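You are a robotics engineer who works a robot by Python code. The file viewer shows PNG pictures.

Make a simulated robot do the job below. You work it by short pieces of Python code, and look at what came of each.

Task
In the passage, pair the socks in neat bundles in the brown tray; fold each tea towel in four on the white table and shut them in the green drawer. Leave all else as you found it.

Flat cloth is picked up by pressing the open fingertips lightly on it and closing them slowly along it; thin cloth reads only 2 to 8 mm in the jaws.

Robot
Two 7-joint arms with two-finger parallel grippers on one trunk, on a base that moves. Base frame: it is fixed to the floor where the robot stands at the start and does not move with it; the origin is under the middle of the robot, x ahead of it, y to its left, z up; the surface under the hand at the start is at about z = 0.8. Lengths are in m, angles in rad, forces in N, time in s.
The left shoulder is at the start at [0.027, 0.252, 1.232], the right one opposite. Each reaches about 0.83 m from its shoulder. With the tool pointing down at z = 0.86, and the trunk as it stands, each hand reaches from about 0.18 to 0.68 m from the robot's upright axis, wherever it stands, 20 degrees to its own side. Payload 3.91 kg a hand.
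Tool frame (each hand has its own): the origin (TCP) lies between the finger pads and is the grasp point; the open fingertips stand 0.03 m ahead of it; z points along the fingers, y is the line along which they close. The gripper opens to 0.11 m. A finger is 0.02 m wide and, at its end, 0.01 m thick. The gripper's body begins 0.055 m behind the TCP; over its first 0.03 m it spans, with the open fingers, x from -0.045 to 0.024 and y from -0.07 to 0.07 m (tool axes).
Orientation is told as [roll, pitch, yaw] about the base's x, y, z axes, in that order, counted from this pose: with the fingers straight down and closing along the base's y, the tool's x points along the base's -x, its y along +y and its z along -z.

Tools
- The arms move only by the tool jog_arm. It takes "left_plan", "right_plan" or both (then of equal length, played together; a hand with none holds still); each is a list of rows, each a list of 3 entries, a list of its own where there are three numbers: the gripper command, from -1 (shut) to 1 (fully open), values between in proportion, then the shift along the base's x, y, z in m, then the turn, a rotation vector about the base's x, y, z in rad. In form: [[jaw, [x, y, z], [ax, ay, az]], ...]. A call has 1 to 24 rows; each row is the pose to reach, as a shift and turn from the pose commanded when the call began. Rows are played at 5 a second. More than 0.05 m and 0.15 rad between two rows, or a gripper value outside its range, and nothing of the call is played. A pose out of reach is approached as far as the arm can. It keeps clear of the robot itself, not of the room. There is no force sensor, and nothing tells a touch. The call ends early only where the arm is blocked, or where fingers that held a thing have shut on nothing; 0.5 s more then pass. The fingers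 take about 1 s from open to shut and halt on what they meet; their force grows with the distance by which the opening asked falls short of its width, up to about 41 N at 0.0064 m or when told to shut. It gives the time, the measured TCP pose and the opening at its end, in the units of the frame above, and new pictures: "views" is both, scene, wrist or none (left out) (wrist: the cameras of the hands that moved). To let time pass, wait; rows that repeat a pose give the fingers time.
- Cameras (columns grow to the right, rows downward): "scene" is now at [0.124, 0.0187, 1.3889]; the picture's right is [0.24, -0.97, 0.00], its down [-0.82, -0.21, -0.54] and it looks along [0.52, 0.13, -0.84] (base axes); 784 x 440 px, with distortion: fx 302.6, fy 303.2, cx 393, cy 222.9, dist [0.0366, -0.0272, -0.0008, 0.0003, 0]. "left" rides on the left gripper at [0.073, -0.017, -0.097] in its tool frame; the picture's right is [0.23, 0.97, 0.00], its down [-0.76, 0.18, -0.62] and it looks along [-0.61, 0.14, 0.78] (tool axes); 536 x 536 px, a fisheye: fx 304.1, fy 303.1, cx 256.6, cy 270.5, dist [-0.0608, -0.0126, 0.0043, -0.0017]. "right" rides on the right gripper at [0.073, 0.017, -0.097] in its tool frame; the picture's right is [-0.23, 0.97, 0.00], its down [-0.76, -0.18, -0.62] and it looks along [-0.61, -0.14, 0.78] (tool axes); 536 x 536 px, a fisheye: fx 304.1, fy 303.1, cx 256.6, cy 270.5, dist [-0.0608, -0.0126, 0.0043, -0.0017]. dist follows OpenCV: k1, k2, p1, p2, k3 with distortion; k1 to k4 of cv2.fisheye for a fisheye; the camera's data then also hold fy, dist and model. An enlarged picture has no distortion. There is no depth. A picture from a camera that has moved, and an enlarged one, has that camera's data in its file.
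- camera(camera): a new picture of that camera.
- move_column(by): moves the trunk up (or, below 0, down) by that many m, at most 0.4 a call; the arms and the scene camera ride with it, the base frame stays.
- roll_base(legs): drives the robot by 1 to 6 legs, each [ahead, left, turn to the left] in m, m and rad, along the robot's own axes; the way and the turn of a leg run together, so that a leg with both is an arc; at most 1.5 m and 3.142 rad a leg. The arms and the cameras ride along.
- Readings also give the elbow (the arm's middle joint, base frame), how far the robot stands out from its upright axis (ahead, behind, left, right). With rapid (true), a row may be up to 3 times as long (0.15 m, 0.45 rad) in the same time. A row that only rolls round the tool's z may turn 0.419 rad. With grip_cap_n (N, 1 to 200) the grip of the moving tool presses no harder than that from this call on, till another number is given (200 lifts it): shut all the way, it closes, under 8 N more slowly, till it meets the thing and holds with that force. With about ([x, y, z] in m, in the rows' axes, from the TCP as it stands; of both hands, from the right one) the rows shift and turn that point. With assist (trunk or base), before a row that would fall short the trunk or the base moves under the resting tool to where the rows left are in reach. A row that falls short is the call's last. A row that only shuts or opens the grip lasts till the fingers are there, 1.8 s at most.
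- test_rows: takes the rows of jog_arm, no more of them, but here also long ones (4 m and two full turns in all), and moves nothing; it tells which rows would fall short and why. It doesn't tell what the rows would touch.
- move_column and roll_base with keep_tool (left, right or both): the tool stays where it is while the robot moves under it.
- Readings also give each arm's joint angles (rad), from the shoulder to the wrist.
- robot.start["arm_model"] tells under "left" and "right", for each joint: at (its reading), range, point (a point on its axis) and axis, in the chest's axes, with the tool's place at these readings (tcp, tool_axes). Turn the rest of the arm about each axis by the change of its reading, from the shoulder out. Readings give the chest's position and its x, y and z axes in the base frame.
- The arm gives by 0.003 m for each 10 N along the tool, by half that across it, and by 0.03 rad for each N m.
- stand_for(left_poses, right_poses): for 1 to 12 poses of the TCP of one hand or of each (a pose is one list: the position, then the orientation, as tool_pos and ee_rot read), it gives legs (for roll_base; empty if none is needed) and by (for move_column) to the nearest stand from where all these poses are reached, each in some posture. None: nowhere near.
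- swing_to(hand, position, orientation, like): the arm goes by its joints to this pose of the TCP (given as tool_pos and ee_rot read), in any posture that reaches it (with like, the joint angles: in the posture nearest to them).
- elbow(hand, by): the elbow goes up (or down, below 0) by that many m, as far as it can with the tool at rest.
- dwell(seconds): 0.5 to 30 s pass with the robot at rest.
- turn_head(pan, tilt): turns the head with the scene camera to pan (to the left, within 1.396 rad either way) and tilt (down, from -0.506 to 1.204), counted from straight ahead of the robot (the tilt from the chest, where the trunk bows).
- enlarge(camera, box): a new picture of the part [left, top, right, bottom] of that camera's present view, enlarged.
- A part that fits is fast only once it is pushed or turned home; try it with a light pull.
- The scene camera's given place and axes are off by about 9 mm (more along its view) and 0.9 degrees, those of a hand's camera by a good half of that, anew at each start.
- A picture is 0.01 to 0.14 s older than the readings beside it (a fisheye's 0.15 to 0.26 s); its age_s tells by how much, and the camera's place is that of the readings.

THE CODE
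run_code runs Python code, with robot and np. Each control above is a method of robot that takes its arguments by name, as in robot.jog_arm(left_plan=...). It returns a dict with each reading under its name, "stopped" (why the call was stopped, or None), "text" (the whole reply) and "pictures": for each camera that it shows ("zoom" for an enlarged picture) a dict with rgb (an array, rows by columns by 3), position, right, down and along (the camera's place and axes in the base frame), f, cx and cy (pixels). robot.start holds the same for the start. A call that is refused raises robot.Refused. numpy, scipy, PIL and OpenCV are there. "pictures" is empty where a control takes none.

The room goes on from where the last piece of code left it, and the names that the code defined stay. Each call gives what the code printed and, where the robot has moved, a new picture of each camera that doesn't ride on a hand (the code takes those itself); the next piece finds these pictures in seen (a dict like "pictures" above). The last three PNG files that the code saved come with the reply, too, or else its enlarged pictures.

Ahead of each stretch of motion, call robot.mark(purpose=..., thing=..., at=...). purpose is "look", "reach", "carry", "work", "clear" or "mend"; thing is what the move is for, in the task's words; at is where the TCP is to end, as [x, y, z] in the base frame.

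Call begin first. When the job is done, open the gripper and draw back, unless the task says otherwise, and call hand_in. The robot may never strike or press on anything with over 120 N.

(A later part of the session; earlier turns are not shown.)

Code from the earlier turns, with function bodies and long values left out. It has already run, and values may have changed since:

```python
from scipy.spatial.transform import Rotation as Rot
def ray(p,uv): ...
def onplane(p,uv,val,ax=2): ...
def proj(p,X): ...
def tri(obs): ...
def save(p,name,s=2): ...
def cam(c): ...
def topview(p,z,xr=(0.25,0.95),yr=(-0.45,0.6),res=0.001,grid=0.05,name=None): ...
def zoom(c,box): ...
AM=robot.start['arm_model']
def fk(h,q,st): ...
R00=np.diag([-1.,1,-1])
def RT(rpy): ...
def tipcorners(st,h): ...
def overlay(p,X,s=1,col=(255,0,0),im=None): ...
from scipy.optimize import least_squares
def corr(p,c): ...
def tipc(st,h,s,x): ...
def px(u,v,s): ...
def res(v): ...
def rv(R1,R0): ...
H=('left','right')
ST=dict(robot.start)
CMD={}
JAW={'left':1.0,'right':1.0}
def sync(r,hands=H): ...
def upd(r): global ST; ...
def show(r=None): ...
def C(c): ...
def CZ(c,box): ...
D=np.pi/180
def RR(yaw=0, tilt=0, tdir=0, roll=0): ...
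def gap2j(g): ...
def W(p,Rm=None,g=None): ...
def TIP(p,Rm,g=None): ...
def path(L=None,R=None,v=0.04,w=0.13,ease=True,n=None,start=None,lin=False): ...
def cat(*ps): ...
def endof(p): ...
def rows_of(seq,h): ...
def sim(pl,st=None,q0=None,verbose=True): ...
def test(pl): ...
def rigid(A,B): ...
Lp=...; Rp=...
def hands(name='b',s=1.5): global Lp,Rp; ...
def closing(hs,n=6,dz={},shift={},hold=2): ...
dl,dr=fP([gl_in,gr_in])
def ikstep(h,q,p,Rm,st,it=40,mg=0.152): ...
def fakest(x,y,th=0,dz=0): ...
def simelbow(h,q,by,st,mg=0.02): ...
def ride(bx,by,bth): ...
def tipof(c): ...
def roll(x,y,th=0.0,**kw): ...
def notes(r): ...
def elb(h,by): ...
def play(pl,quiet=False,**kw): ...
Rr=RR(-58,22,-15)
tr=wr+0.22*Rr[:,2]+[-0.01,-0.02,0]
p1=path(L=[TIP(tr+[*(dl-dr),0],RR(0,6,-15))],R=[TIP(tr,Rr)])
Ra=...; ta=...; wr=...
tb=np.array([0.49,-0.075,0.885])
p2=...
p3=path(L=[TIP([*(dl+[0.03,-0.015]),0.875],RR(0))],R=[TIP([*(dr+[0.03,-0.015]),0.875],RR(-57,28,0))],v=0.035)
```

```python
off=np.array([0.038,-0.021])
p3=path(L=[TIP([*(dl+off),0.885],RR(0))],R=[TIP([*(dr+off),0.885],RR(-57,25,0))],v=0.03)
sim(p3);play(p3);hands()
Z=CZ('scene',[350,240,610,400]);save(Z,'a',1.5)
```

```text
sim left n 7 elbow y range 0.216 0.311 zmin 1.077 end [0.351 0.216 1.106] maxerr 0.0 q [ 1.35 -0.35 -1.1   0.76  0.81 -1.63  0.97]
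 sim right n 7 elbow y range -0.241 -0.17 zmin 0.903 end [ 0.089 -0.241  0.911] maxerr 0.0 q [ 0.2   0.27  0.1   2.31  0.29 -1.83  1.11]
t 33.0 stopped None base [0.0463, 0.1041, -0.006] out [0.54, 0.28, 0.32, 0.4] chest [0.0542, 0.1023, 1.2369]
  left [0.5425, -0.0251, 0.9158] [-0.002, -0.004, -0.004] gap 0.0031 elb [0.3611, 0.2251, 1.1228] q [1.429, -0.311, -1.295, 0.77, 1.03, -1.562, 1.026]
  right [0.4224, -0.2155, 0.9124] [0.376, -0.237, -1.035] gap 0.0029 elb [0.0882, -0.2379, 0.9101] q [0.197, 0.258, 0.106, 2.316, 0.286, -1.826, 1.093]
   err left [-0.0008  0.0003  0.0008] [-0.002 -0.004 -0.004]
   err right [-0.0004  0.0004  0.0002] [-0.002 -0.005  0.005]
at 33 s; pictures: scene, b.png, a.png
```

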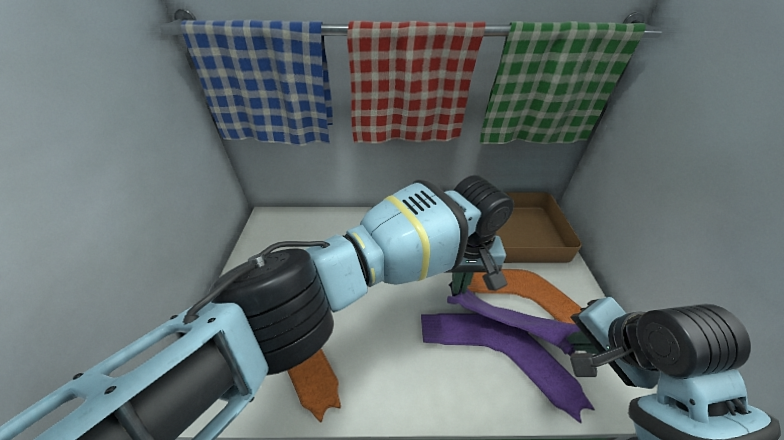

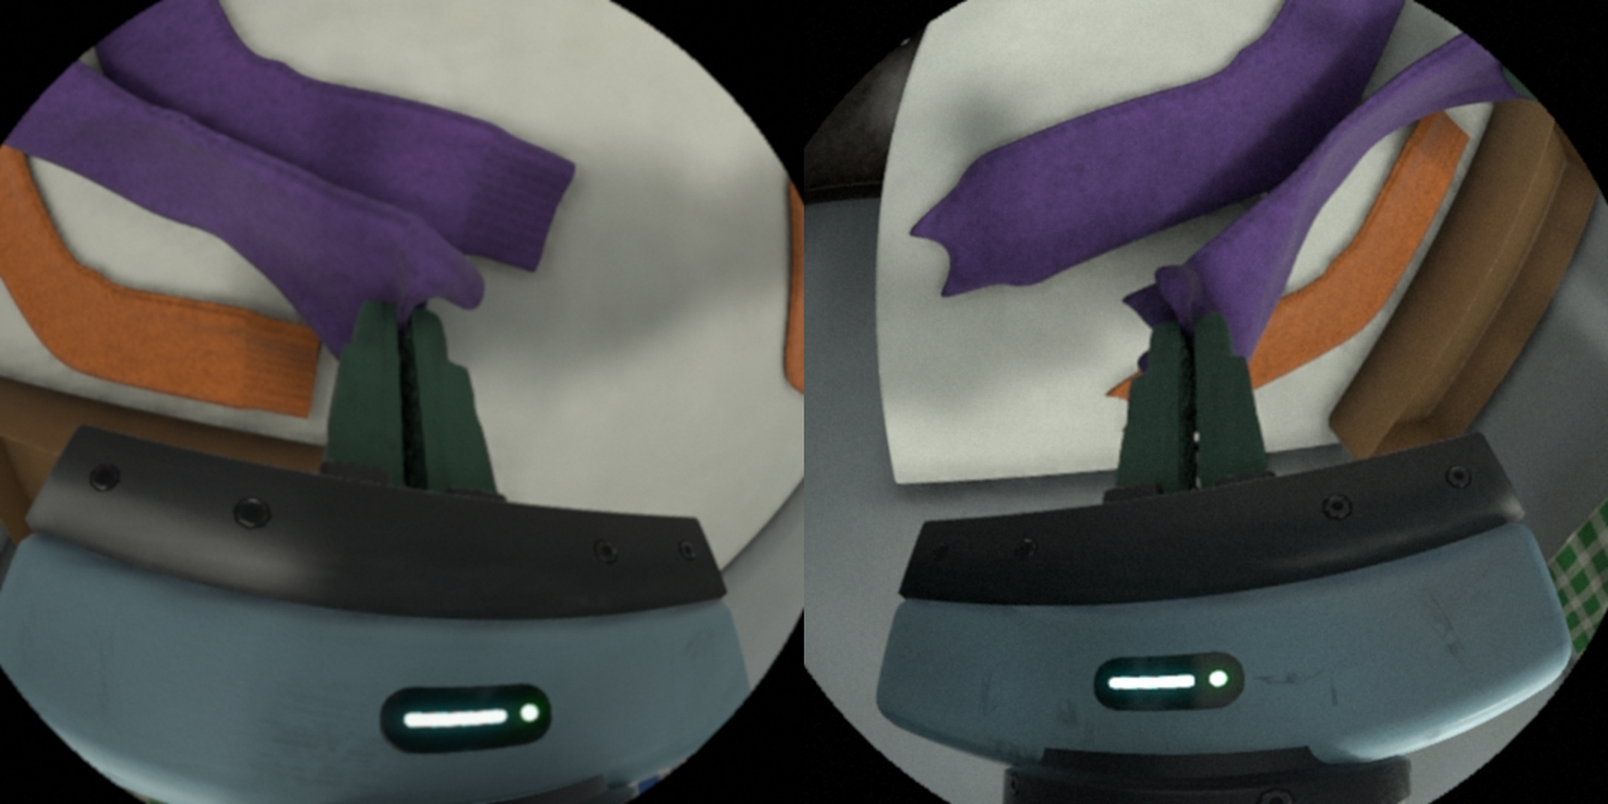

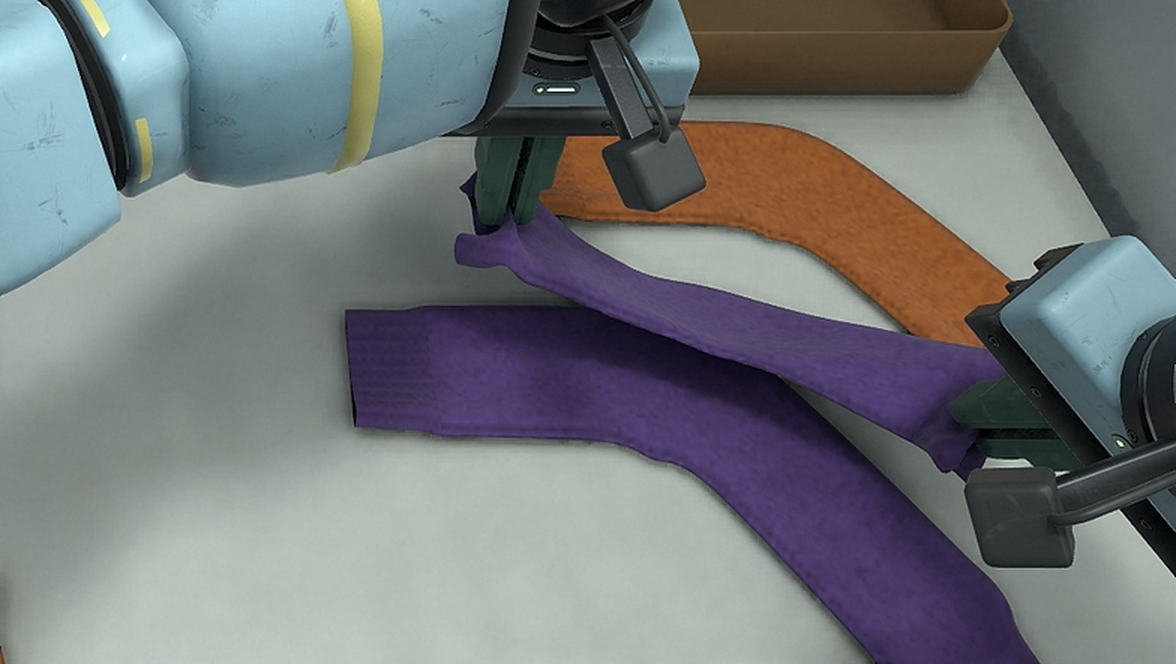

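```python
def curvetri(pa,pts_a,pb,pts_b,sa=1.5,sb=1.5,offb=0,rng=(0.05,1.0)):
    B=np.array([px(u-offb,v,sb) for u,v in pts_b]);t=np.linspace(0,len(B)-1,400)
    Bd=np.stack([np.interp(t,np.arange(len(B)),B[:,k]) for k in(0,1)],1);out=[]
    for u,v in pts_a:
        d=ray(pa,px(u,v,sa))[0];ts=np.linspace(*rng,1900);X=pa['position']+ts[:,None]*d
        uv=proj(pb,X);dd=np.linalg.norm(uv[:,None]-Bd[None],axis=2).min(1);i=dd.argmin();out.append([*X[i],dd[i]])
    return np.array(out)
ne=[(520,280),(600,313),(700,352),(780,378),(860,415),(935,460)];fe=[(560,222),(600,252),(650,274),(750,295),(850,323),(950,344)]
print(curvetri(Z,ne,Rp,[(1185,262),(1250,205),(1300,160),(1340,120),(1400,75),(1465,35)],offb=804,rng=(0.55,0.85)))
print(curvetri(Z,fe,Rp,[(1255,345),(1290,270),(1330,205),(1370,150),(1420,112),(1500,100)],offb=804,rng=(0.55,0.85)))
print(curvetri(Z,ne,Lp,[(370,200),(300,172),(200,130),(130,97),(80,63)],rng=(0.55,0.85)))
print(curvetri(Z,fe,Lp,[(335,350),(290,290),(225,235),(150,205),(70,170),(0,145)],rng=(0.55,0.85)))
```

```text
[[ 0.5134 -0.0351  0.8655  6.6907]
 [ 0.4802 -0.06    0.8935  3.8449]
 [ 0.4621 -0.099   0.8927  0.0338]
 [ 0.4655 -0.1435  0.8627  0.0273]
 [ 0.4383 -0.1621  0.8837  0.0309]
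 [ 0.3941 -0.1534  0.9408  0.0154]]
[[ 0.5753 -0.0744  0.8203  0.0341]
 [ 0.5485 -0.0871  0.8337  0.2295]
 [ 0.5358 -0.1095  0.8336  0.0199]
 [ 0.5316 -0.1623  0.8205  0.0316]
 [ 0.5024 -0.1943  0.8447  0.1131]
 [ 0.4772 -0.2213  0.8709  0.2434]]
[[ 0.5147 -0.0357  0.8634 16.9335]
 [ 0.5026 -0.0729  0.8541  0.0239]
 [ 0.4893 -0.1197  0.8417  0.0502]
 [ 0.472  -0.1495  0.85    0.0422]
 [ 0.4541 -0.1793  0.8507  3.7275]
 [ 0.4494 -0.2247  0.8151 16.4029]]
[[ 0.5487 -0.0618  0.8604  0.0242]
 [ 0.5449 -0.0851  0.8393  0.0155]
 [ 0.5371 -0.1103  0.8314  0.1347]
 [ 0.5179 -0.1515  0.8438  0.0331]
 [ 0.5019 -0.1939  0.8454  0.042 ]
 [ 0.4879 -0.2336  0.8511  4.169 ]]
at 33 s; pictures: none, as the robot has not moved
```

```python
for tl,td in((15,0),(12,-30),(10,0),(15,-57)):
    Rr=RR(-57,tl,td)
    p4=path(L=[TIP([*(dl+off*0.8),0.85],RR(0)),TIP([*(dl+off*0.3),0.828],RR(0)),TIP([*dl,0.809],RR(0))],R=[TIP([*(dr+off*0.8),0.85],RR(-57,21,0)),TIP([*(dr+off*0.3),0.828],RR(-57,18,td/2)),TIP([*dr,0.809],Rr)],v=0.015)
    print(tl,td);sim(p4);test(p4)
```

```text
15 0
 sim left n 8 elbow y range 0.222 0.26 zmin 1.074 end [0.352 0.26  1.074] maxerr 0.0002 q [ 1.29 -0.2  -1.4   0.95  0.99 -1.48  1.13]
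 sim right n 8 elbow y range -0.237 -0.224 zmin 0.907 end [ 0.055 -0.224  0.907] maxerr 0.0002 q [ 0.1   0.22  0.02  2.21  0.22 -1.79  1.11]
 test: every row is in reach
12 -30
 sim left n 8 elbow y range 0.222 0.26 zmin 1.074 end [0.352 0.26  1.074] maxerr 0.0002 q [ 1.29 -0.2  -1.4   0.95  0.99 -1.48  1.13]
 sim right n 8 elbow y range -0.286 -0.227 zmin 0.907 end [ 0.088 -0.286  0.928] maxerr 0.0001 q [ 0.2   0.44 -0.21  2.17  0.28 -1.85  1.38]
 test: every row is in reach
10 0
 sim left n 8 elbow y range 0.222 0.26 zmin 1.074 end [0.352 0.26  1.074] maxerr 0.0002 q [ 1.29 -0.2  -1.4   0.95  0.99 -1.48  1.13]
 sim right n 8 elbow y range -0.261 -0.227 zmin 0.907 end [ 0.078 -0.261  0.917] maxerr 0.0002 q [ 0.16  0.35 -0.06  2.16  0.33 -1.85  1.25]
 test: every row is in reach
15 -57
 sim left n 8 elbow y range 0.222 0.26 zmin 1.074 end [0.352 0.26  1.074] maxerr 0.0002 q [ 1.29 -0.2  -1.4   0.95  0.99 -1.48  1.13]
 sim right n 8 elbow y range -0.349 -0.23 zmin 0.908 end [ 0.139 -0.349  0.972] maxerr 0.0001 q [ 0.39  0.69 -0.56  2.14  0.41 -1.85  1.71]
 test: every row is in reach
at 33 s; pictures: scene
```

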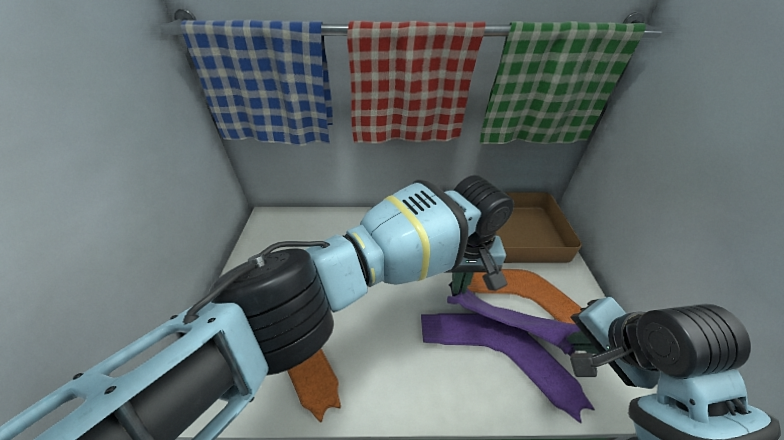

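```python
Rr=RR(-57,10,0)
p4=path(L=[TIP([*(dl+off*0.8),0.85],RR(0)),TIP([*(dl+off*0.3),0.828],RR(0)),TIP([*dl,0.810],RR(0))],R=[TIP([*(dr+off*0.8),0.85],RR(-57,20,0)),TIP([*(dr+off*0.3),0.828],RR(-57,15,0)),TIP([*dr,0.810],Rr)],v=0.015)
play(p4);hands()
Z=CZ('scene',[370,280,630,430]);save(Z,'a',1.5)
```

```text
t 35.3 stopped None base [0.0463, 0.1041, -0.006] out [0.51, 0.28, 0.32, 0.38] chest [0.0538, 0.1022, 1.2374]
  left [0.5044, -0.0033, 0.8404] [-0.002, 0.002, -0.003] gap 0.0031 elb [0.3521, 0.2611, 1.074] q [1.281, -0.194, -1.396, 0.956, 0.988, -1.484, 1.124]
  right [0.3918, -0.1945, 0.8408] [0.146, -0.098, -1.002] gap 0.0029 elb [0.0761, -0.224, 0.907] q [0.161, 0.223, 0.01, 2.166, 0.229, -1.894, 1.117]
   err left [-0.0009  0.0011  0.0004] [-0.002  0.002 -0.003]
   err right [-0.0005  0.0004  0.0013] [-0.003 -0.001 -0.   ]
at 36 s; pictures: scene, b.png, a.png
```

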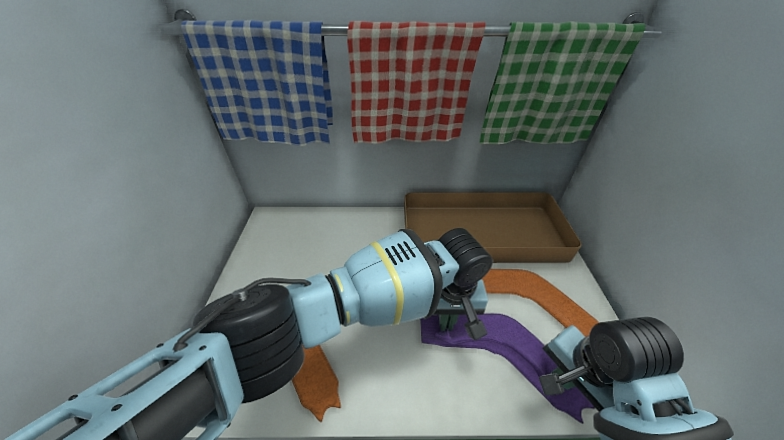

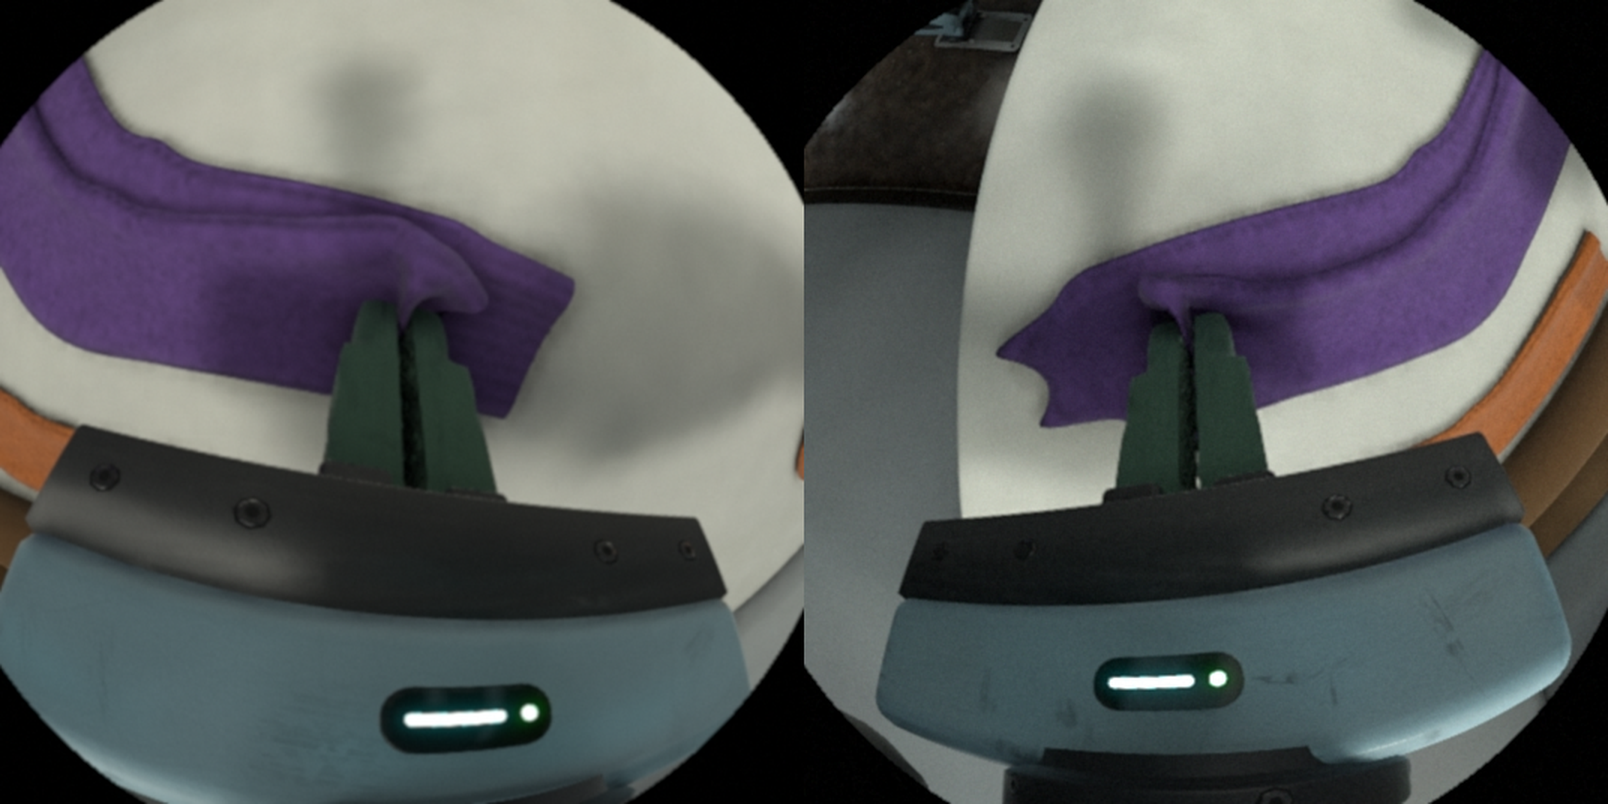

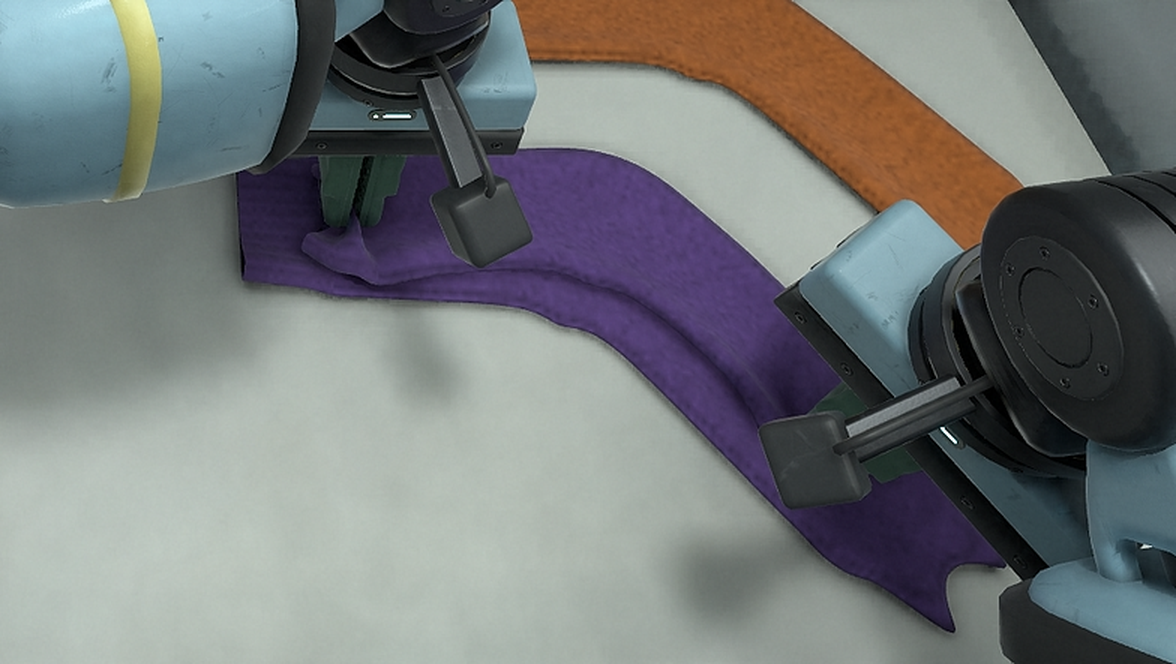

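```python
ul=np.array([0.0,1.0]);ur=np.array([-0.84,-0.54])
dl2=dl+0.008*ul+[-0.002,0];dr2=dr+0.010*ur+[-0.002,0.003]
play(path(L=[TIP([*dl2,0.811],RR(0))],R=[TIP([*dr2,0.811],Rr)],n=2))
Za=CZ('left',[140,100,420,330]);Zb=CZ('right',[100,120,380,350]);save(np.hstack([Za['rgb'],Zb['rgb']]),'b',1.5)
Z=CZ('scene',[370,280,630,430]);save(Z,'a',1.5)
```

```text
t 36.5 stopped None base [0.0463, 0.1041, -0.006] out [0.5, 0.28, 0.32, 0.39] chest [0.0539, 0.1021, 1.2372]
  left [0.5029, 0.0048, 0.8419] [-0.002, 0.002, -0.003] gap 0.0031 elb [0.3542, 0.2729, 1.071] q [1.278, -0.159, -1.395, 1.014, 0.986, -1.497, 1.141]
  right [0.3815, -0.1967, 0.841] [0.148, -0.096, -1.002] gap 0.0029 elb [0.066, -0.23, 0.9081] q [0.129, 0.241, 0.016, 2.197, 0.246, -1.89, 1.129]
   err left [-0.0004  0.0012  0.0009] [-0.002  0.002 -0.003]
   err right [-0.0004  0.0006  0.0005] [-0.    -0.002 -0.   ]
at 36 s; pictures: scene, b.png, a.png
```

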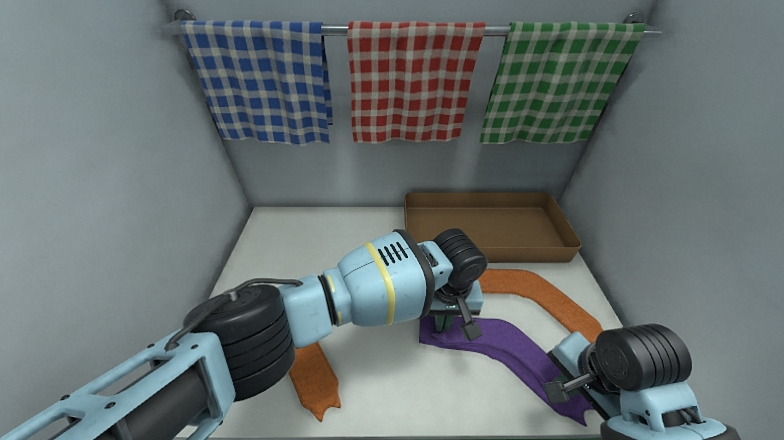

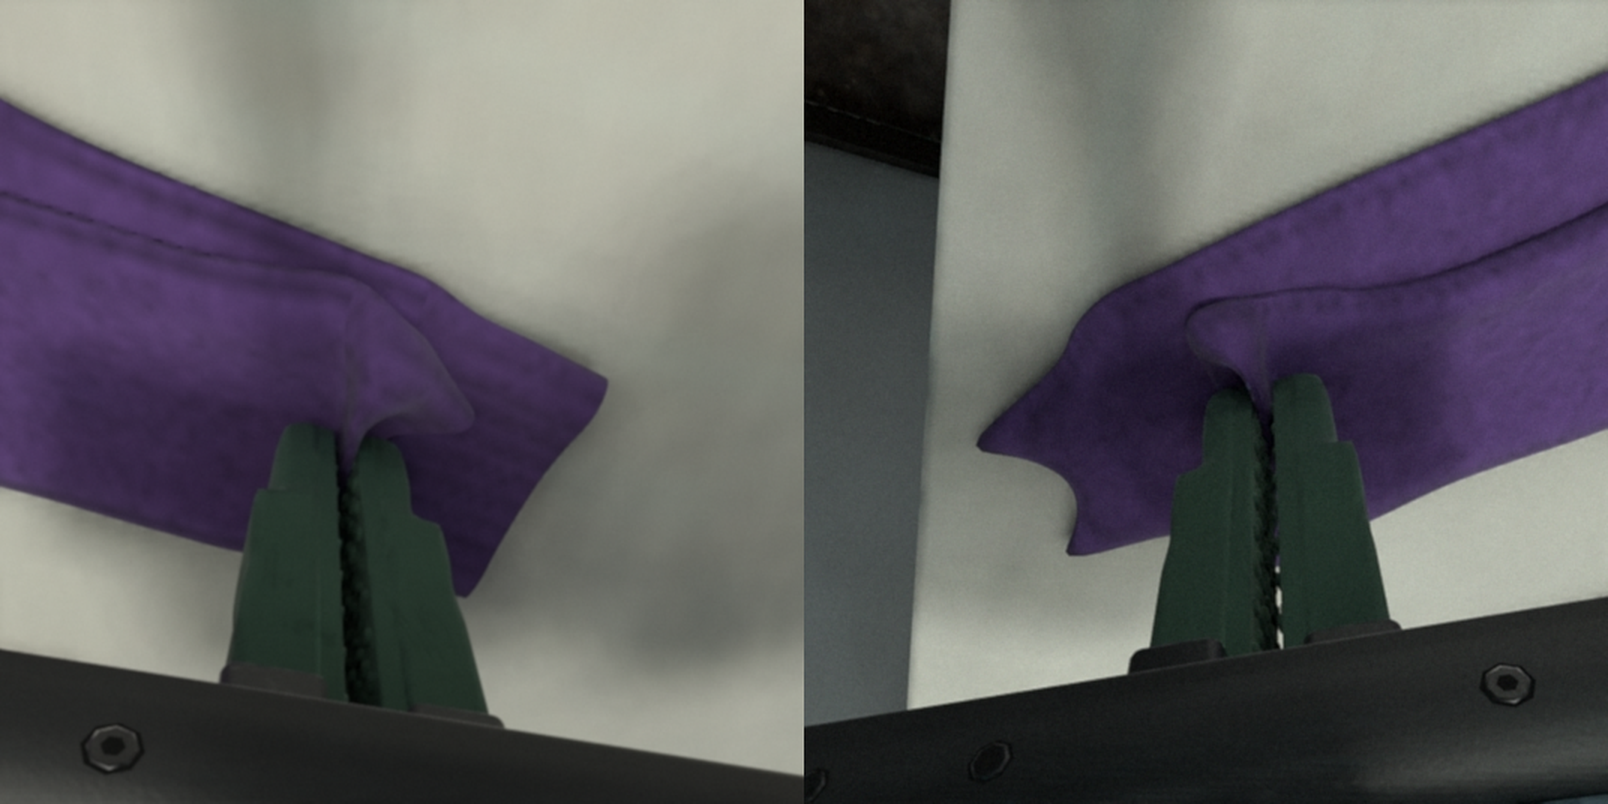

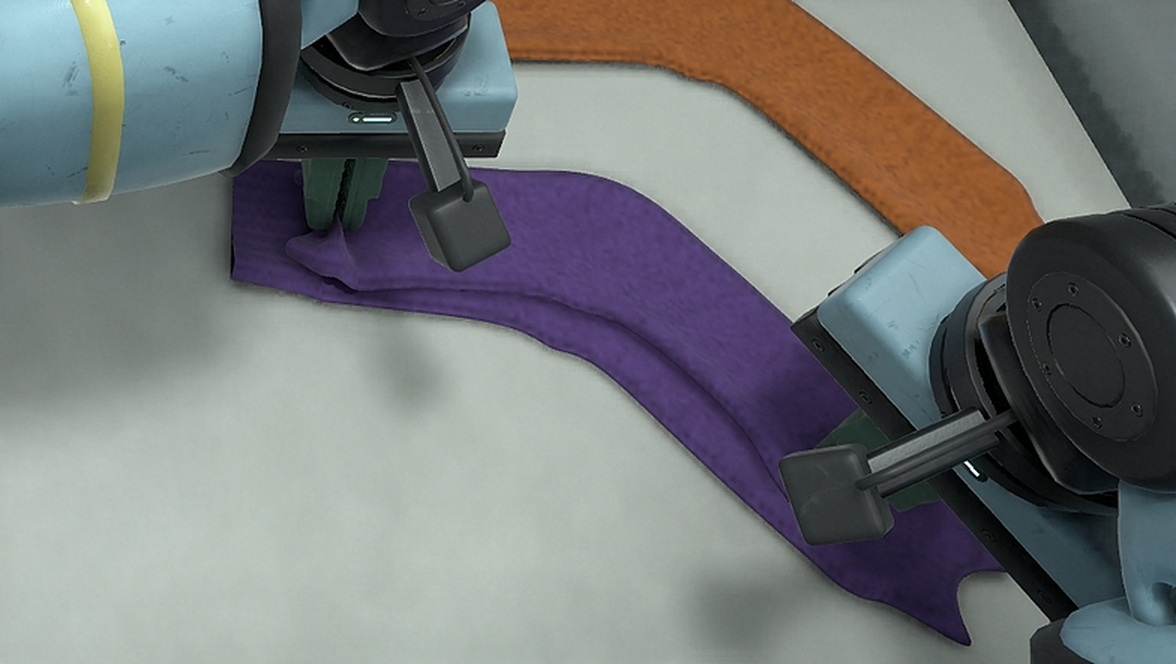

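```python
robot.mark(purpose='clear',thing='purple socks',at=[0.5,0.1,0.9])
pa=path(L=[TIP([*(dl2+0.010*ul),0.811],RR(0),0.032)],R=[TIP([*(dr2+0.010*ur),0.812],Rr,0.032)],n=4,ease=False)
pb=path(L=[TIP([*(dl2+0.012*ul),0.835],RR(0),0.034),TIP([0.50,0.10,0.87],RR(0),0.04)],R=[TIP([*(dr2+0.010*ur),0.835],RR(-55,16,5),0.034),TIP([0.39,-0.19,0.86],RR(-20,22,20),0.07)],start=endof(pa))
pl=cat(pa,pb);sim(pl);play(pl);hands()
Z=CZ('scene',[370,280,630,430]);save(Z,'a',1.5)
```

```text
sim left n 11 elbow y range 0.273 0.379 zmin 1.069 end [0.368 0.379 1.078] maxerr 0.0 q [ 1.31  0.16 -1.32  1.46  1.06 -1.66  1.21]
 sim right n 11 elbow y range -0.347 -0.27 zmin 0.921 end [ 0.051 -0.347  0.964] maxerr 0.001 q [ 0.05  0.64 -0.06  2.36  0.61 -1.6   0.86]
t 39.2 stopped None base [0.0463, 0.1041, -0.006] out [0.5, 0.28, 0.35, 0.46] chest [0.0538, 0.1021, 1.2373]
  left [0.4993, 0.1012, 0.9003] [-0.005, -0.004, -0.005] gap 0.041 elb [0.3679, 0.3821, 1.078] q [1.312, 0.169, -1.325, 1.475, 1.058, -1.653, 1.213]
  right [0.379, -0.1935, 0.8882] [0.253, -0.292, -0.384] gap 0.0698 elb [0.0441, -0.2959, 0.9328] q [0.045, 0.449, 0.038, 2.363, 0.527, -1.712, 0.684]
   err left [-0.0007  0.0012  0.0003] [-0.005 -0.004 -0.005]
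   err right [-0.0004  0.0003  0.0004] [-0.001 -0.     0.002]
at 39 s; pictures: scene, b.png, a.png
```

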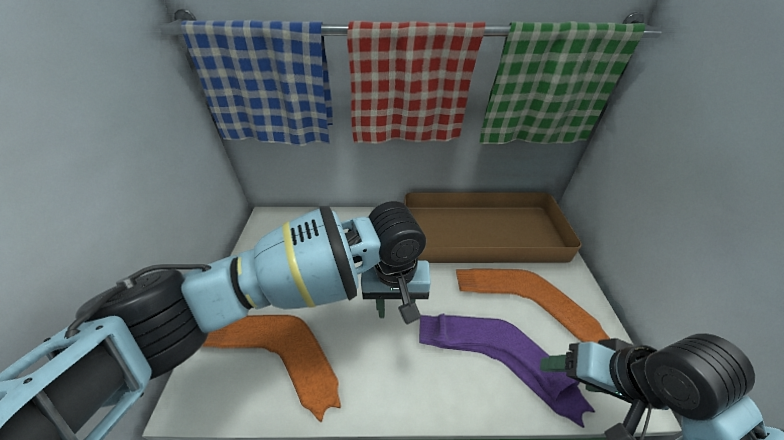

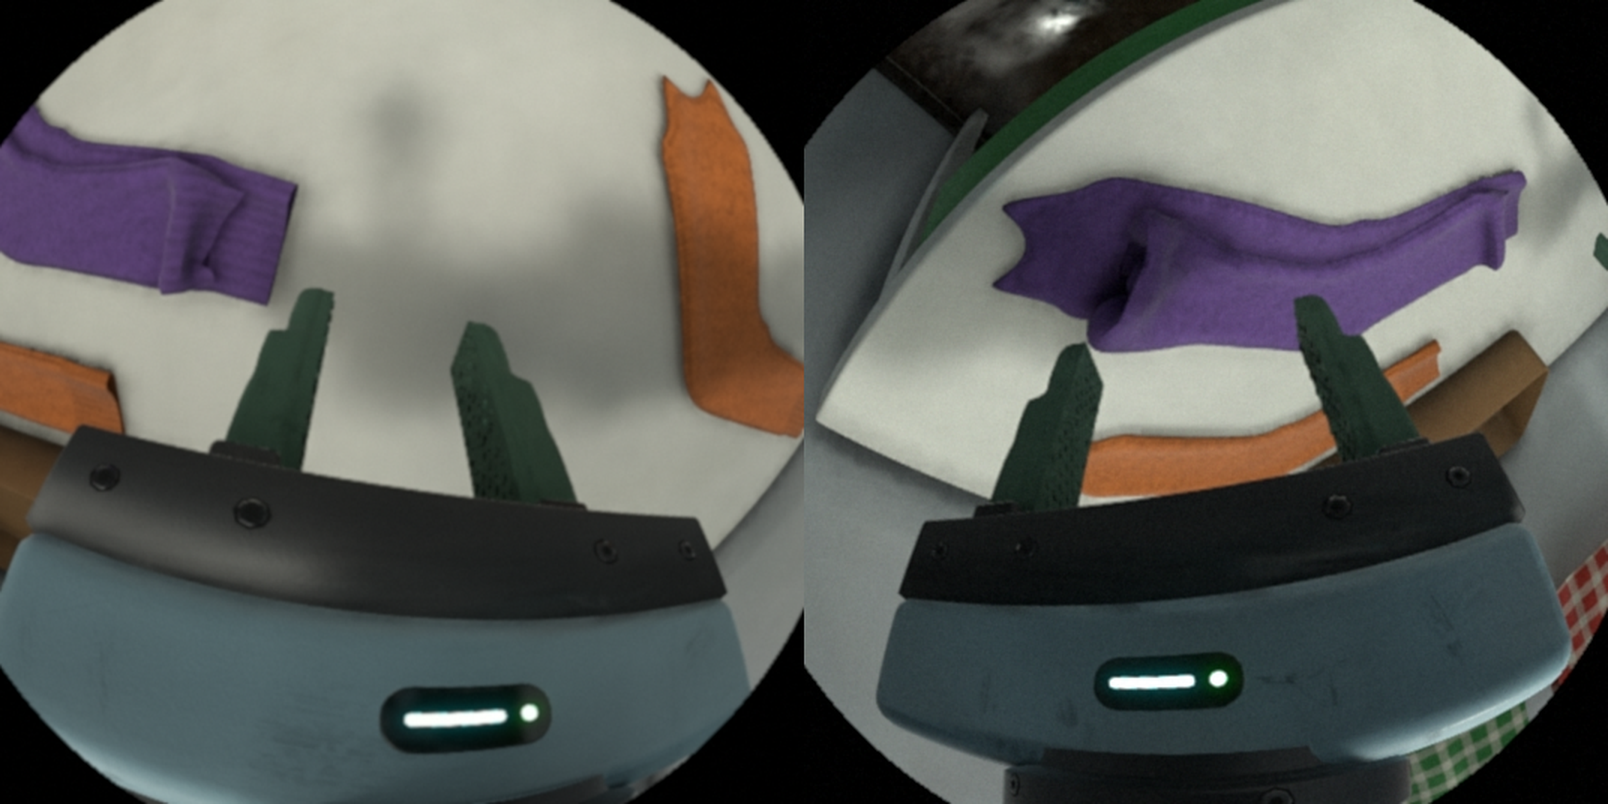

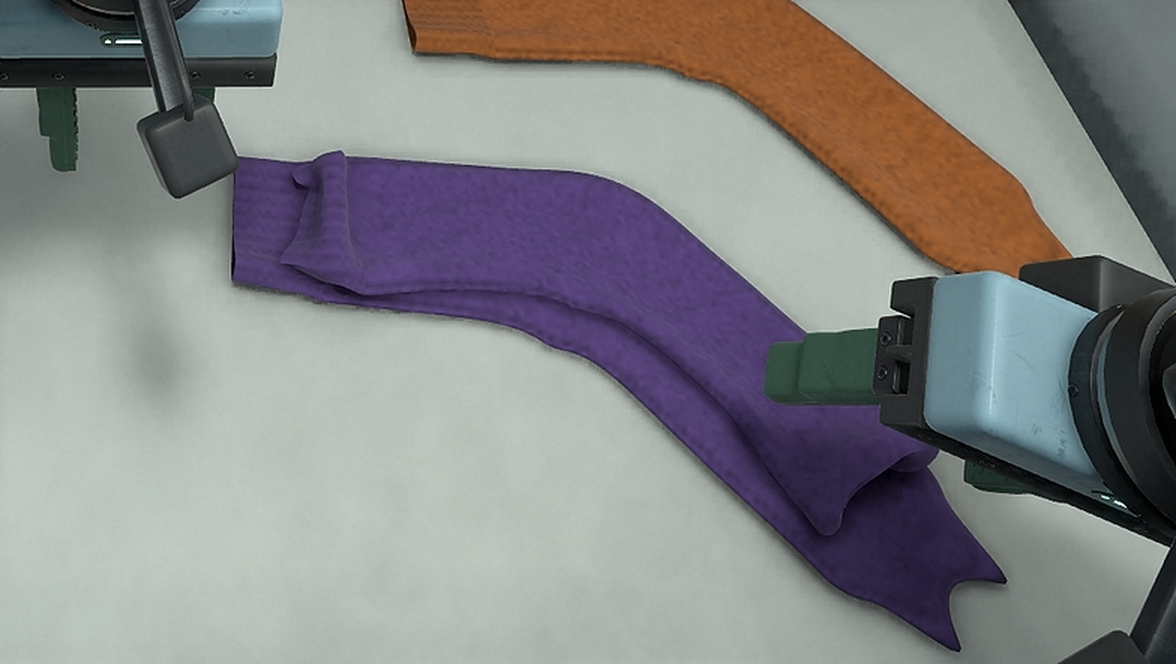

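```python
def top(p,z,xr,yr,name='a',res=None,grid=0.02):
    res=res or max((yr[1]-yr[0])/1200,(xr[1]-xr[0])/900)
    return topview(p,z,xr,yr,res,grid,name)
top(Z,0.806,(0.31,0.57),(-0.28,0.08),'a');
top(Rp,0.806,(0.31,0.57),(-0.28,0.08),'b');
top(Lp,0.806,(0.42,0.57),(-0.1,0.1),'c',res=0.0003);
```

```text
at 39 s; pictures: a.png, b.png, c.png
```

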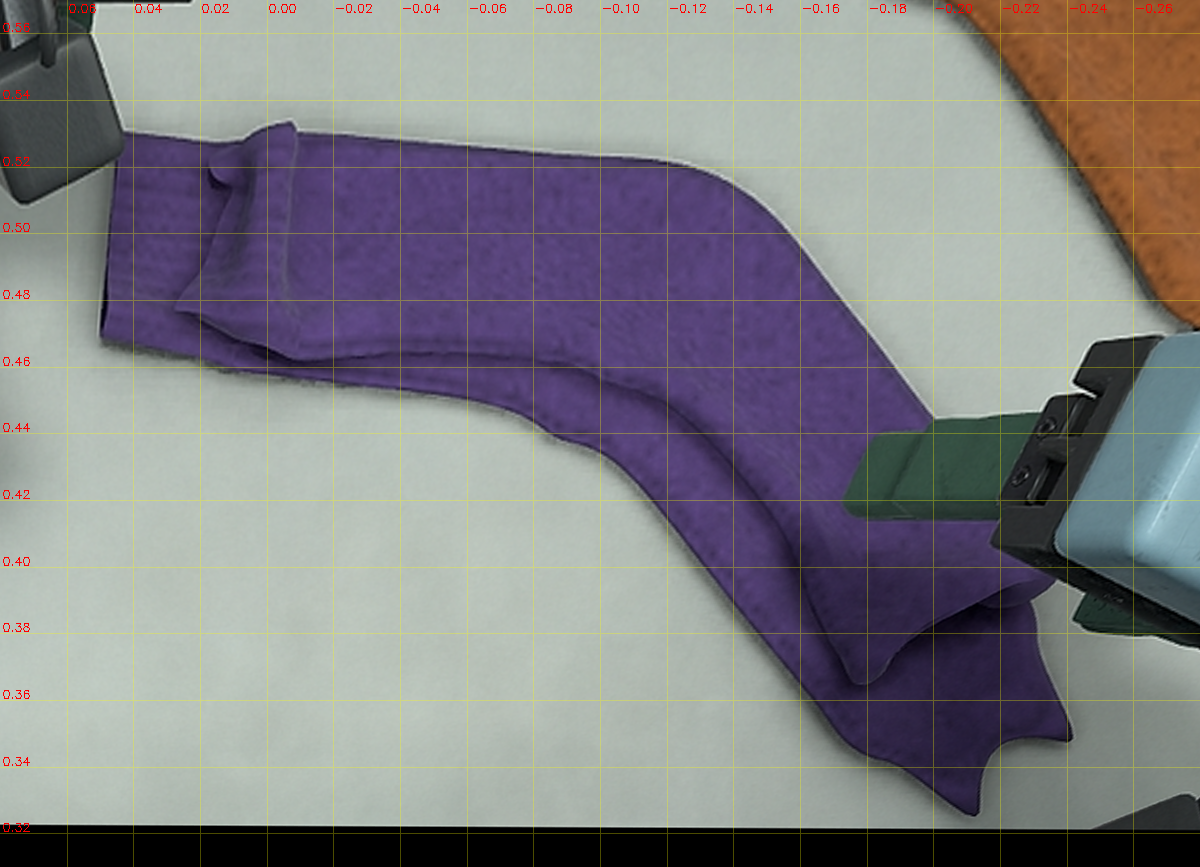

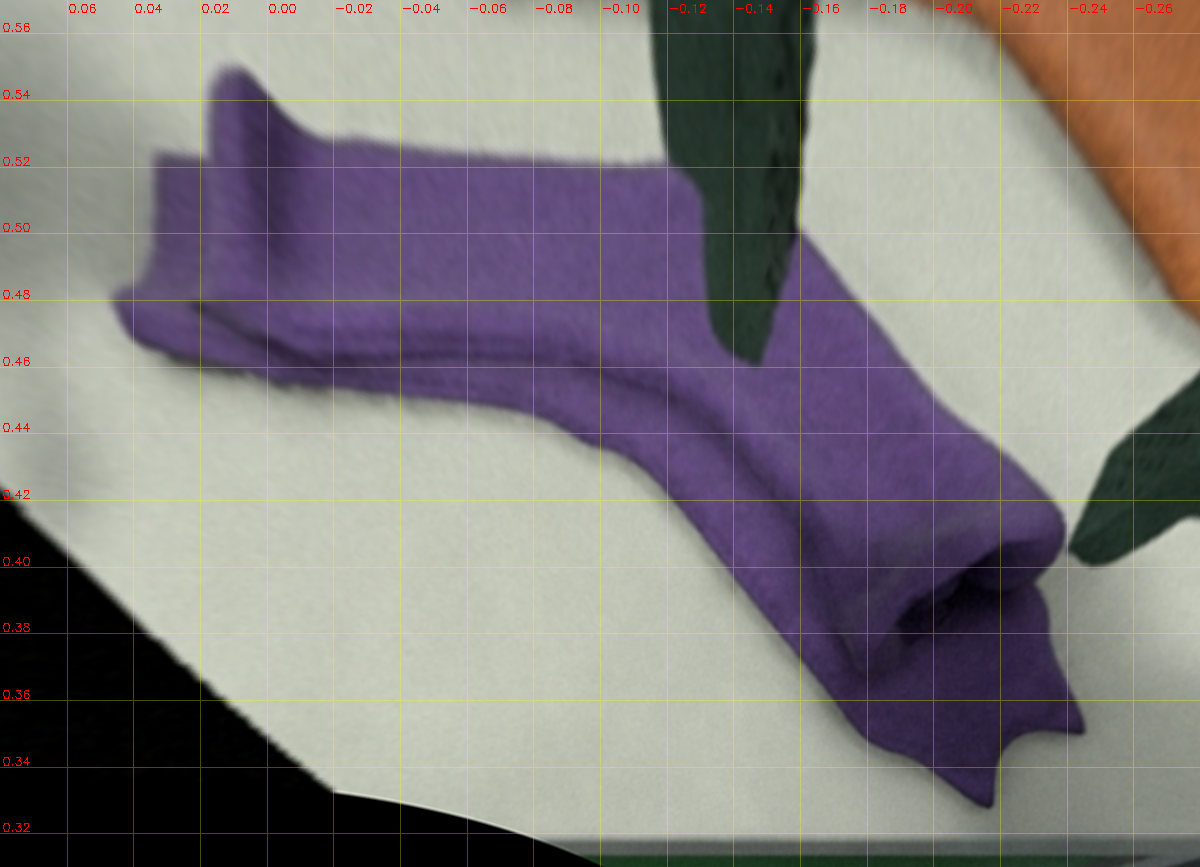

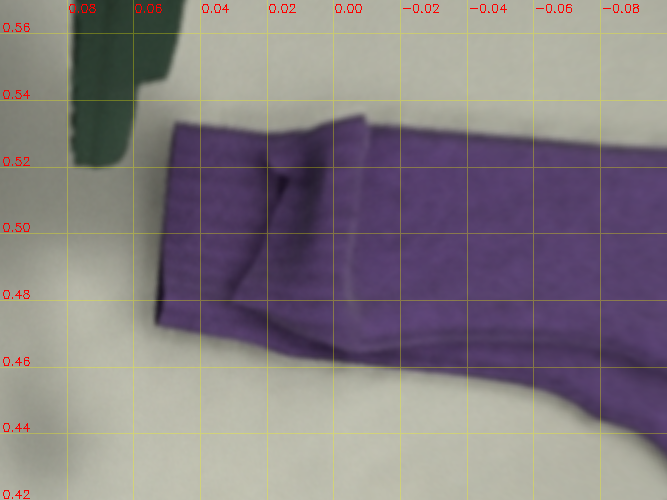

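```python
YL,YR=0.54,-0.40
def sim(pl,st=None,q0=None,verbose=True):
    global SIMOK
    st=st or ST;res={};SIMOK=True
    for h,seq in pl.items():
        q=np.array(st[h+'_joint angles'] if q0 is None else q0[h]);E=[];er=[];Q=[];clr=[]
        for p,Rm,j in seq:
            q,e=ikstep(h,q,p,Rm,st);t,Rt,pts,axs=fk(h,q,st);E.append(pts[3]);er.append(e);Q.append(q)
            balls=[(pts[3],0.072),(pts[5],0.065),(pts[5]+0.33*(pts[3]-pts[5]),0.068),(t+Rt@[0.075,0,-0.1],0.035)]+[(t+Rt@[x,y,-0.075],0.012) for x in(-0.04,0.024) for y in(-0.07,0.07)]
            clr.append(min(min(YL-b[1]-r_,b[1]-r_-YR) for b,r_ in balls))
        E=np.array(E);res[h]=q
        if min(clr)<0.005 or max(er)>0.003: SIMOK=False
        if verbose: print(' sim',h,'n',len(seq),'wall clr',round(min(clr),3),'@',int(np.argmin(clr)),'elb y',E[:,1].min().round(3),E[:,1].max().round(3),'zmin',E[:,2].min().round(3),'end',E[-1].round(3),'maxerr',round(max(er),4),'q',q.round(2))
    return res
def go(pl,force=False,**kw):
    sim(pl);ok=SIMOK
    n=len(next(iter(pl.values())));idx=np.unique(np.round(np.linspace(0,n-1,min(n,24))).astype(int))
    r=robot.test_rows(**{h+'_plan':rows_of([s[i] for i in idx],h) for h,s in pl.items()})
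    if 'every row' not in r['text']: print(r['text']);ok=False
    if not ok and not force: raise RuntimeError('not played')
    return play(pl,**kw)
gc=np.array([0.497,0.013]);Rc=RR(-6,4,-96)
pa=path(L=[TIP([0.50,0.20,0.86],RR(0)),TIP([0.50,0.26,0.86],RR(0))],R=[TIP([0.47,-0.03,0.85],RR(-8,10,-10),0.05),TIP([*gc,0.825],Rc,0.046)])
q=sim(pa);test(pa)
anc=gc+0.021*np.array([-0.1,-0.995])
A=np.array([0.44,-0.092]);B=np.array([0.512,-0.14]);u=(B-A)/np.linalg.norm(B-A);nn=np.array([-u[1],u[0]])
def refl(p,A,nn): return p-2*np.dot(p-A,nn)*nn
tgt=refl(anc,A,nn);print(anc,tgt,nn,np.dot(anc-A,nn))
for tl in (15,25):
  st0={'right':(np.array([*anc,0.833]),Rc,-1),'left':endof(pa)['left']}
  wp=[TIP([*(anc+(tgt-anc)*f),z],RR(-6-59*g,t,td)) for f,z,g,t,td in [(0.1,0.845,0.1,tl*0.5,-40),(0.3,0.88,0.3,tl,-10),(0.55,0.892,0.6,tl,10),(0.8,0.872,0.85,tl,20),(1.0,0.828,1,tl,25)]]
  pf=path(R=wp,start=st0,v=0.03);sim(pf,q0=q)
```

```text
sim left n 8 wall clr -0.047 @ 7 elb y 0.383 0.515 zmin 1.074 end [0.326 0.515 1.084] maxerr 0.0 q [ 1.25  0.59 -1.28  1.72  1.11 -1.6   1.06]
 sim right n 8 wall clr 0.034 @ 3 elb y -0.294 -0.208 zmin 0.923 end [ 0.306 -0.208  0.999] maxerr 0.0 q [ 0.98  0.25 -0.97  1.56  0.7  -1.85  1.05]
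 test: every row is in reach
[ 0.4949 -0.0079] [ 0.3835 -0.175 ] [0.5547 0.8321] 0.10043263077804943
 sim right n 12 wall clr -0.078 @ 11 elb y -0.406 -0.234 zmin 0.994 end [ 0.104 -0.406  1.02 ] maxerr 0.0 q [ 0.26  0.92 -0.46  2.27  0.72 -1.46  1.94]
 sim right n 13 wall clr -0.103 @ 12 elb y -0.431 -0.234 zmin 0.994 end [ 0.081 -0.431  1.053] maxerr 0.0 q [ 0.14  1.05 -0.46  2.32  0.62 -1.16  2.03]
at 39 s; pictures: scene
```

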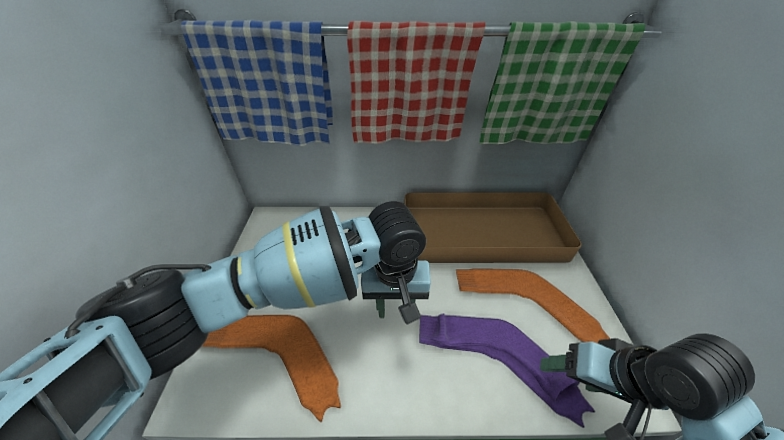

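```python
def rpy(Rm): return [float(a) for a in Rot.from_matrix(Rm@R00).as_euler('xyz')]
def swivel(h,q,st):
    t,Rt,pts,axs=fk(h,q,st);s=pts[1];w=pts[5];e=pts[3];a=(w-s)/np.linalg.norm(w-s)
    dn=np.array([0,0,-1.]);dn=dn-a*(dn@a);dn/=np.linalg.norm(dn);o=np.cross(a,dn)*(1 if h=='left' else -1)
    return np.arctan2((e-s)@o,(e-s)@dn)/D
def posture(h,p,Rm,sw=0,st=None,q0=None,mg=0.152):
    st=st or ST;q=np.array(st[h+'_joint angles'] if q0 is None else q0,float)
    t,Rt,_,_=fk(h,q,st)
    for f in np.linspace(0.1,1,10):
        q,e=ikstep(h,q,t+(p-t)*f,Rot.from_rotvec(rv(Rm,Rt)*f).as_matrix()@Rt,st,mg=-1)
    lo,hi=np.array(AM[h]['range']).T
    def rs(q):
        t,Rt,_,_=fk(h,q,st)
        return np.concatenate([(t-p)*300,rv(Rt,Rm)*100,[(swivel(h,q,st)-sw)*0.003]])
    s=least_squares(rs,np.clip(q,lo+mg+1e-4,hi-mg-1e-4),bounds=(lo+mg,hi-mg),max_nfev=200)
    return s.x,np.linalg.norm(rs(s.x)[:3])/300,swivel(h,s.x,st)
def jointpath(h,q1,st=None):
    st=st or ST;q0=np.array(st[h+'_joint angles']);T=[];E=[]
    for f in np.linspace(0,1,11):
        t,Rt,pts,_=fk(h,q0+(q1-q0)*f,st);T.append(t+0.03*Rt[:,2]);E.append(pts[3])
    T=np.array(T);E=np.array(E);print(' jp tip min',T.min(0),'max',T.max(0),'elb y',E[:,1].min().round(3),E[:,1].max().round(3));return T,E
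def swing(h,p,Rm,q):
    r=robot.swing_to(hand=h,position=[float(x) for x in p],orientation=rpy(Rm),like=[float(x) for x in q]);upd(r);notes(r)
    CMD[h]=(np.array(p),Rm);show()
    if np.linalg.norm(np.array(r[h+'_tool_pos'])-p)>0.004: sync(r,[h]);print('  off target')
robot.mark(purpose='reach',thing='purple socks',at=[0.497,0.013,0.83])
r=robot.move_column(by=0.028);upd(r);notes(r);sync(r);show();print(r['chest axes'],r['trunk travel left (down, up)'])
print([swivel(h,ST[h+'_joint angles'],ST) for h in H])
Pk,Rk,_=TIP([0.50,0.30,0.89],RR(0,20,0))
qk,e,sw=posture('left',Pk,Rk,0);print(qk,e,sw);jointpath('left',qk)
```

```text
t 40.2 stopped None base [0.0463, 0.1041, -0.006] out [0.5, 0.28, 0.32, 0.48] chest [0.0302, 0.1017, 1.2618]
  left [0.4995, 0.1004, 0.9274] [0.003, 0.003, -0.005] gap 0.041 elb [0.3191, 0.344, 1.0619] q [1.018, 0.045, -1.007, 1.358, 0.77, -1.827, 0.997]
  right [0.379, -0.1934, 0.9156] [0.253, -0.293, -0.386] gap 0.0698 elb [0.046, -0.312, 0.9669] q [0.009, 0.511, -0.026, 2.297, 0.562, -1.684, 0.742]
[[0.992, 0.0011, -0.1262], [-0.001, 1.0, 0.0001], [0.1262, 0.0, 0.992]] [-0.513, 0.001]
[np.float64(44.21895527722473), np.float64(34.557456049740345)]
[ 0.3714 -0.0351 -0.1393  1.9386 -0.0502 -1.8397  0.1206] 9.18873053048877e-16 1.516877525070828e-10
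 jp tip min [0.4997 0.096  0.89  ] max [0.5225 0.3    0.9143] elb y 0.338 0.344
at 40 s; pictures: scene
```

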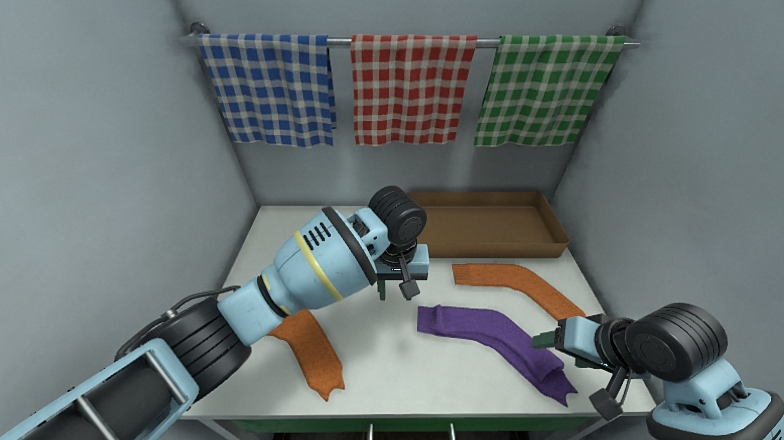

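```python
swing('left',Pk,Rk,qk)
Rc=RR(-6,8,-35)
Pc,_,_=TIP([*gc,0.84],Rc)
qc,e,sw=posture('right',Pc,Rc,0,mg=0.1);print(qc,e,sw);jointpath('right',qc)
q={'right':qc}
pd=path(R=[TIP([*gc,0.803],Rc)],start={'right':(Pc,Rc,-1)});q=sim(pd,q0=q)
for tl in (15,22):
  st0={'right':(np.array([*anc,0.833]),Rc,-1)}
  wp=[TIP([*(anc+(tgt-anc)*f),z],RR(-6-59*g,t,td)) for f,z,g,t,td in [(0.1,0.84,0.1,16,-10),(0.3,0.875,0.3,24,0),(0.55,0.885,0.6,26,10),(0.8,0.868,0.85,24,15),(1.0,0.828,1,tl,20)]]
  pf=path(R=wp,start=st0,v=0.03);sim(pf,q0=q)
```

```text
t 42.6 stopped None base [0.0463, 0.1041, -0.006] out [0.47, 0.28, 0.31, 0.48] chest [0.0299, 0.1018, 1.2621]
  left [0.4897, 0.3008, 0.918] [0.002, -0.347, 0.0] gap 0.041 elb [0.159, 0.3391, 0.9438] q [0.372, -0.033, -0.14, 1.937, -0.052, -1.841, 0.12]
  right [0.3792, -0.1933, 0.916] [0.255, -0.293, -0.386] gap 0.0698 elb [0.046, -0.312, 0.9669] q [0.007, 0.511, -0.026, 2.297, 0.56, -1.684, 0.742]
[ 0.5163 -0.1615 -0.3718  1.5409 -0.1248 -1.8865  0.4662] 6.055129342357863e-14 4.840714340960932e-10
 jp tip min [ 0.3896 -0.1896  0.8225] max [0.497  0.013  0.8884] elb y -0.312 -0.086
 sim right n 2 wall clr 0.24 @ 1 elb y -0.088 -0.087 zmin 0.964 end [ 0.193 -0.088  0.964] maxerr 0.0 q [ 0.49 -0.15 -0.37  1.46 -0.12 -1.78  0.48]
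 sim right n 11 wall clr 0.139 @ 10 elb y -0.121 -0.104 zmin 0.928 end [ 0.056 -0.109  0.928] maxerr 0.0001 q [ 0.05 -0.15  0.24  2.15  0.03 -1.83  0.88]
 sim right n 12 wall clr 0.132 @ 11 elb y -0.12 -0.104 zmin 0.928 end [ 0.032 -0.104  0.929] maxerr 0.0 q [-0.02 -0.16  0.29  2.19  0.12 -1.71  0.84]
at 43 s; pictures: scene
```

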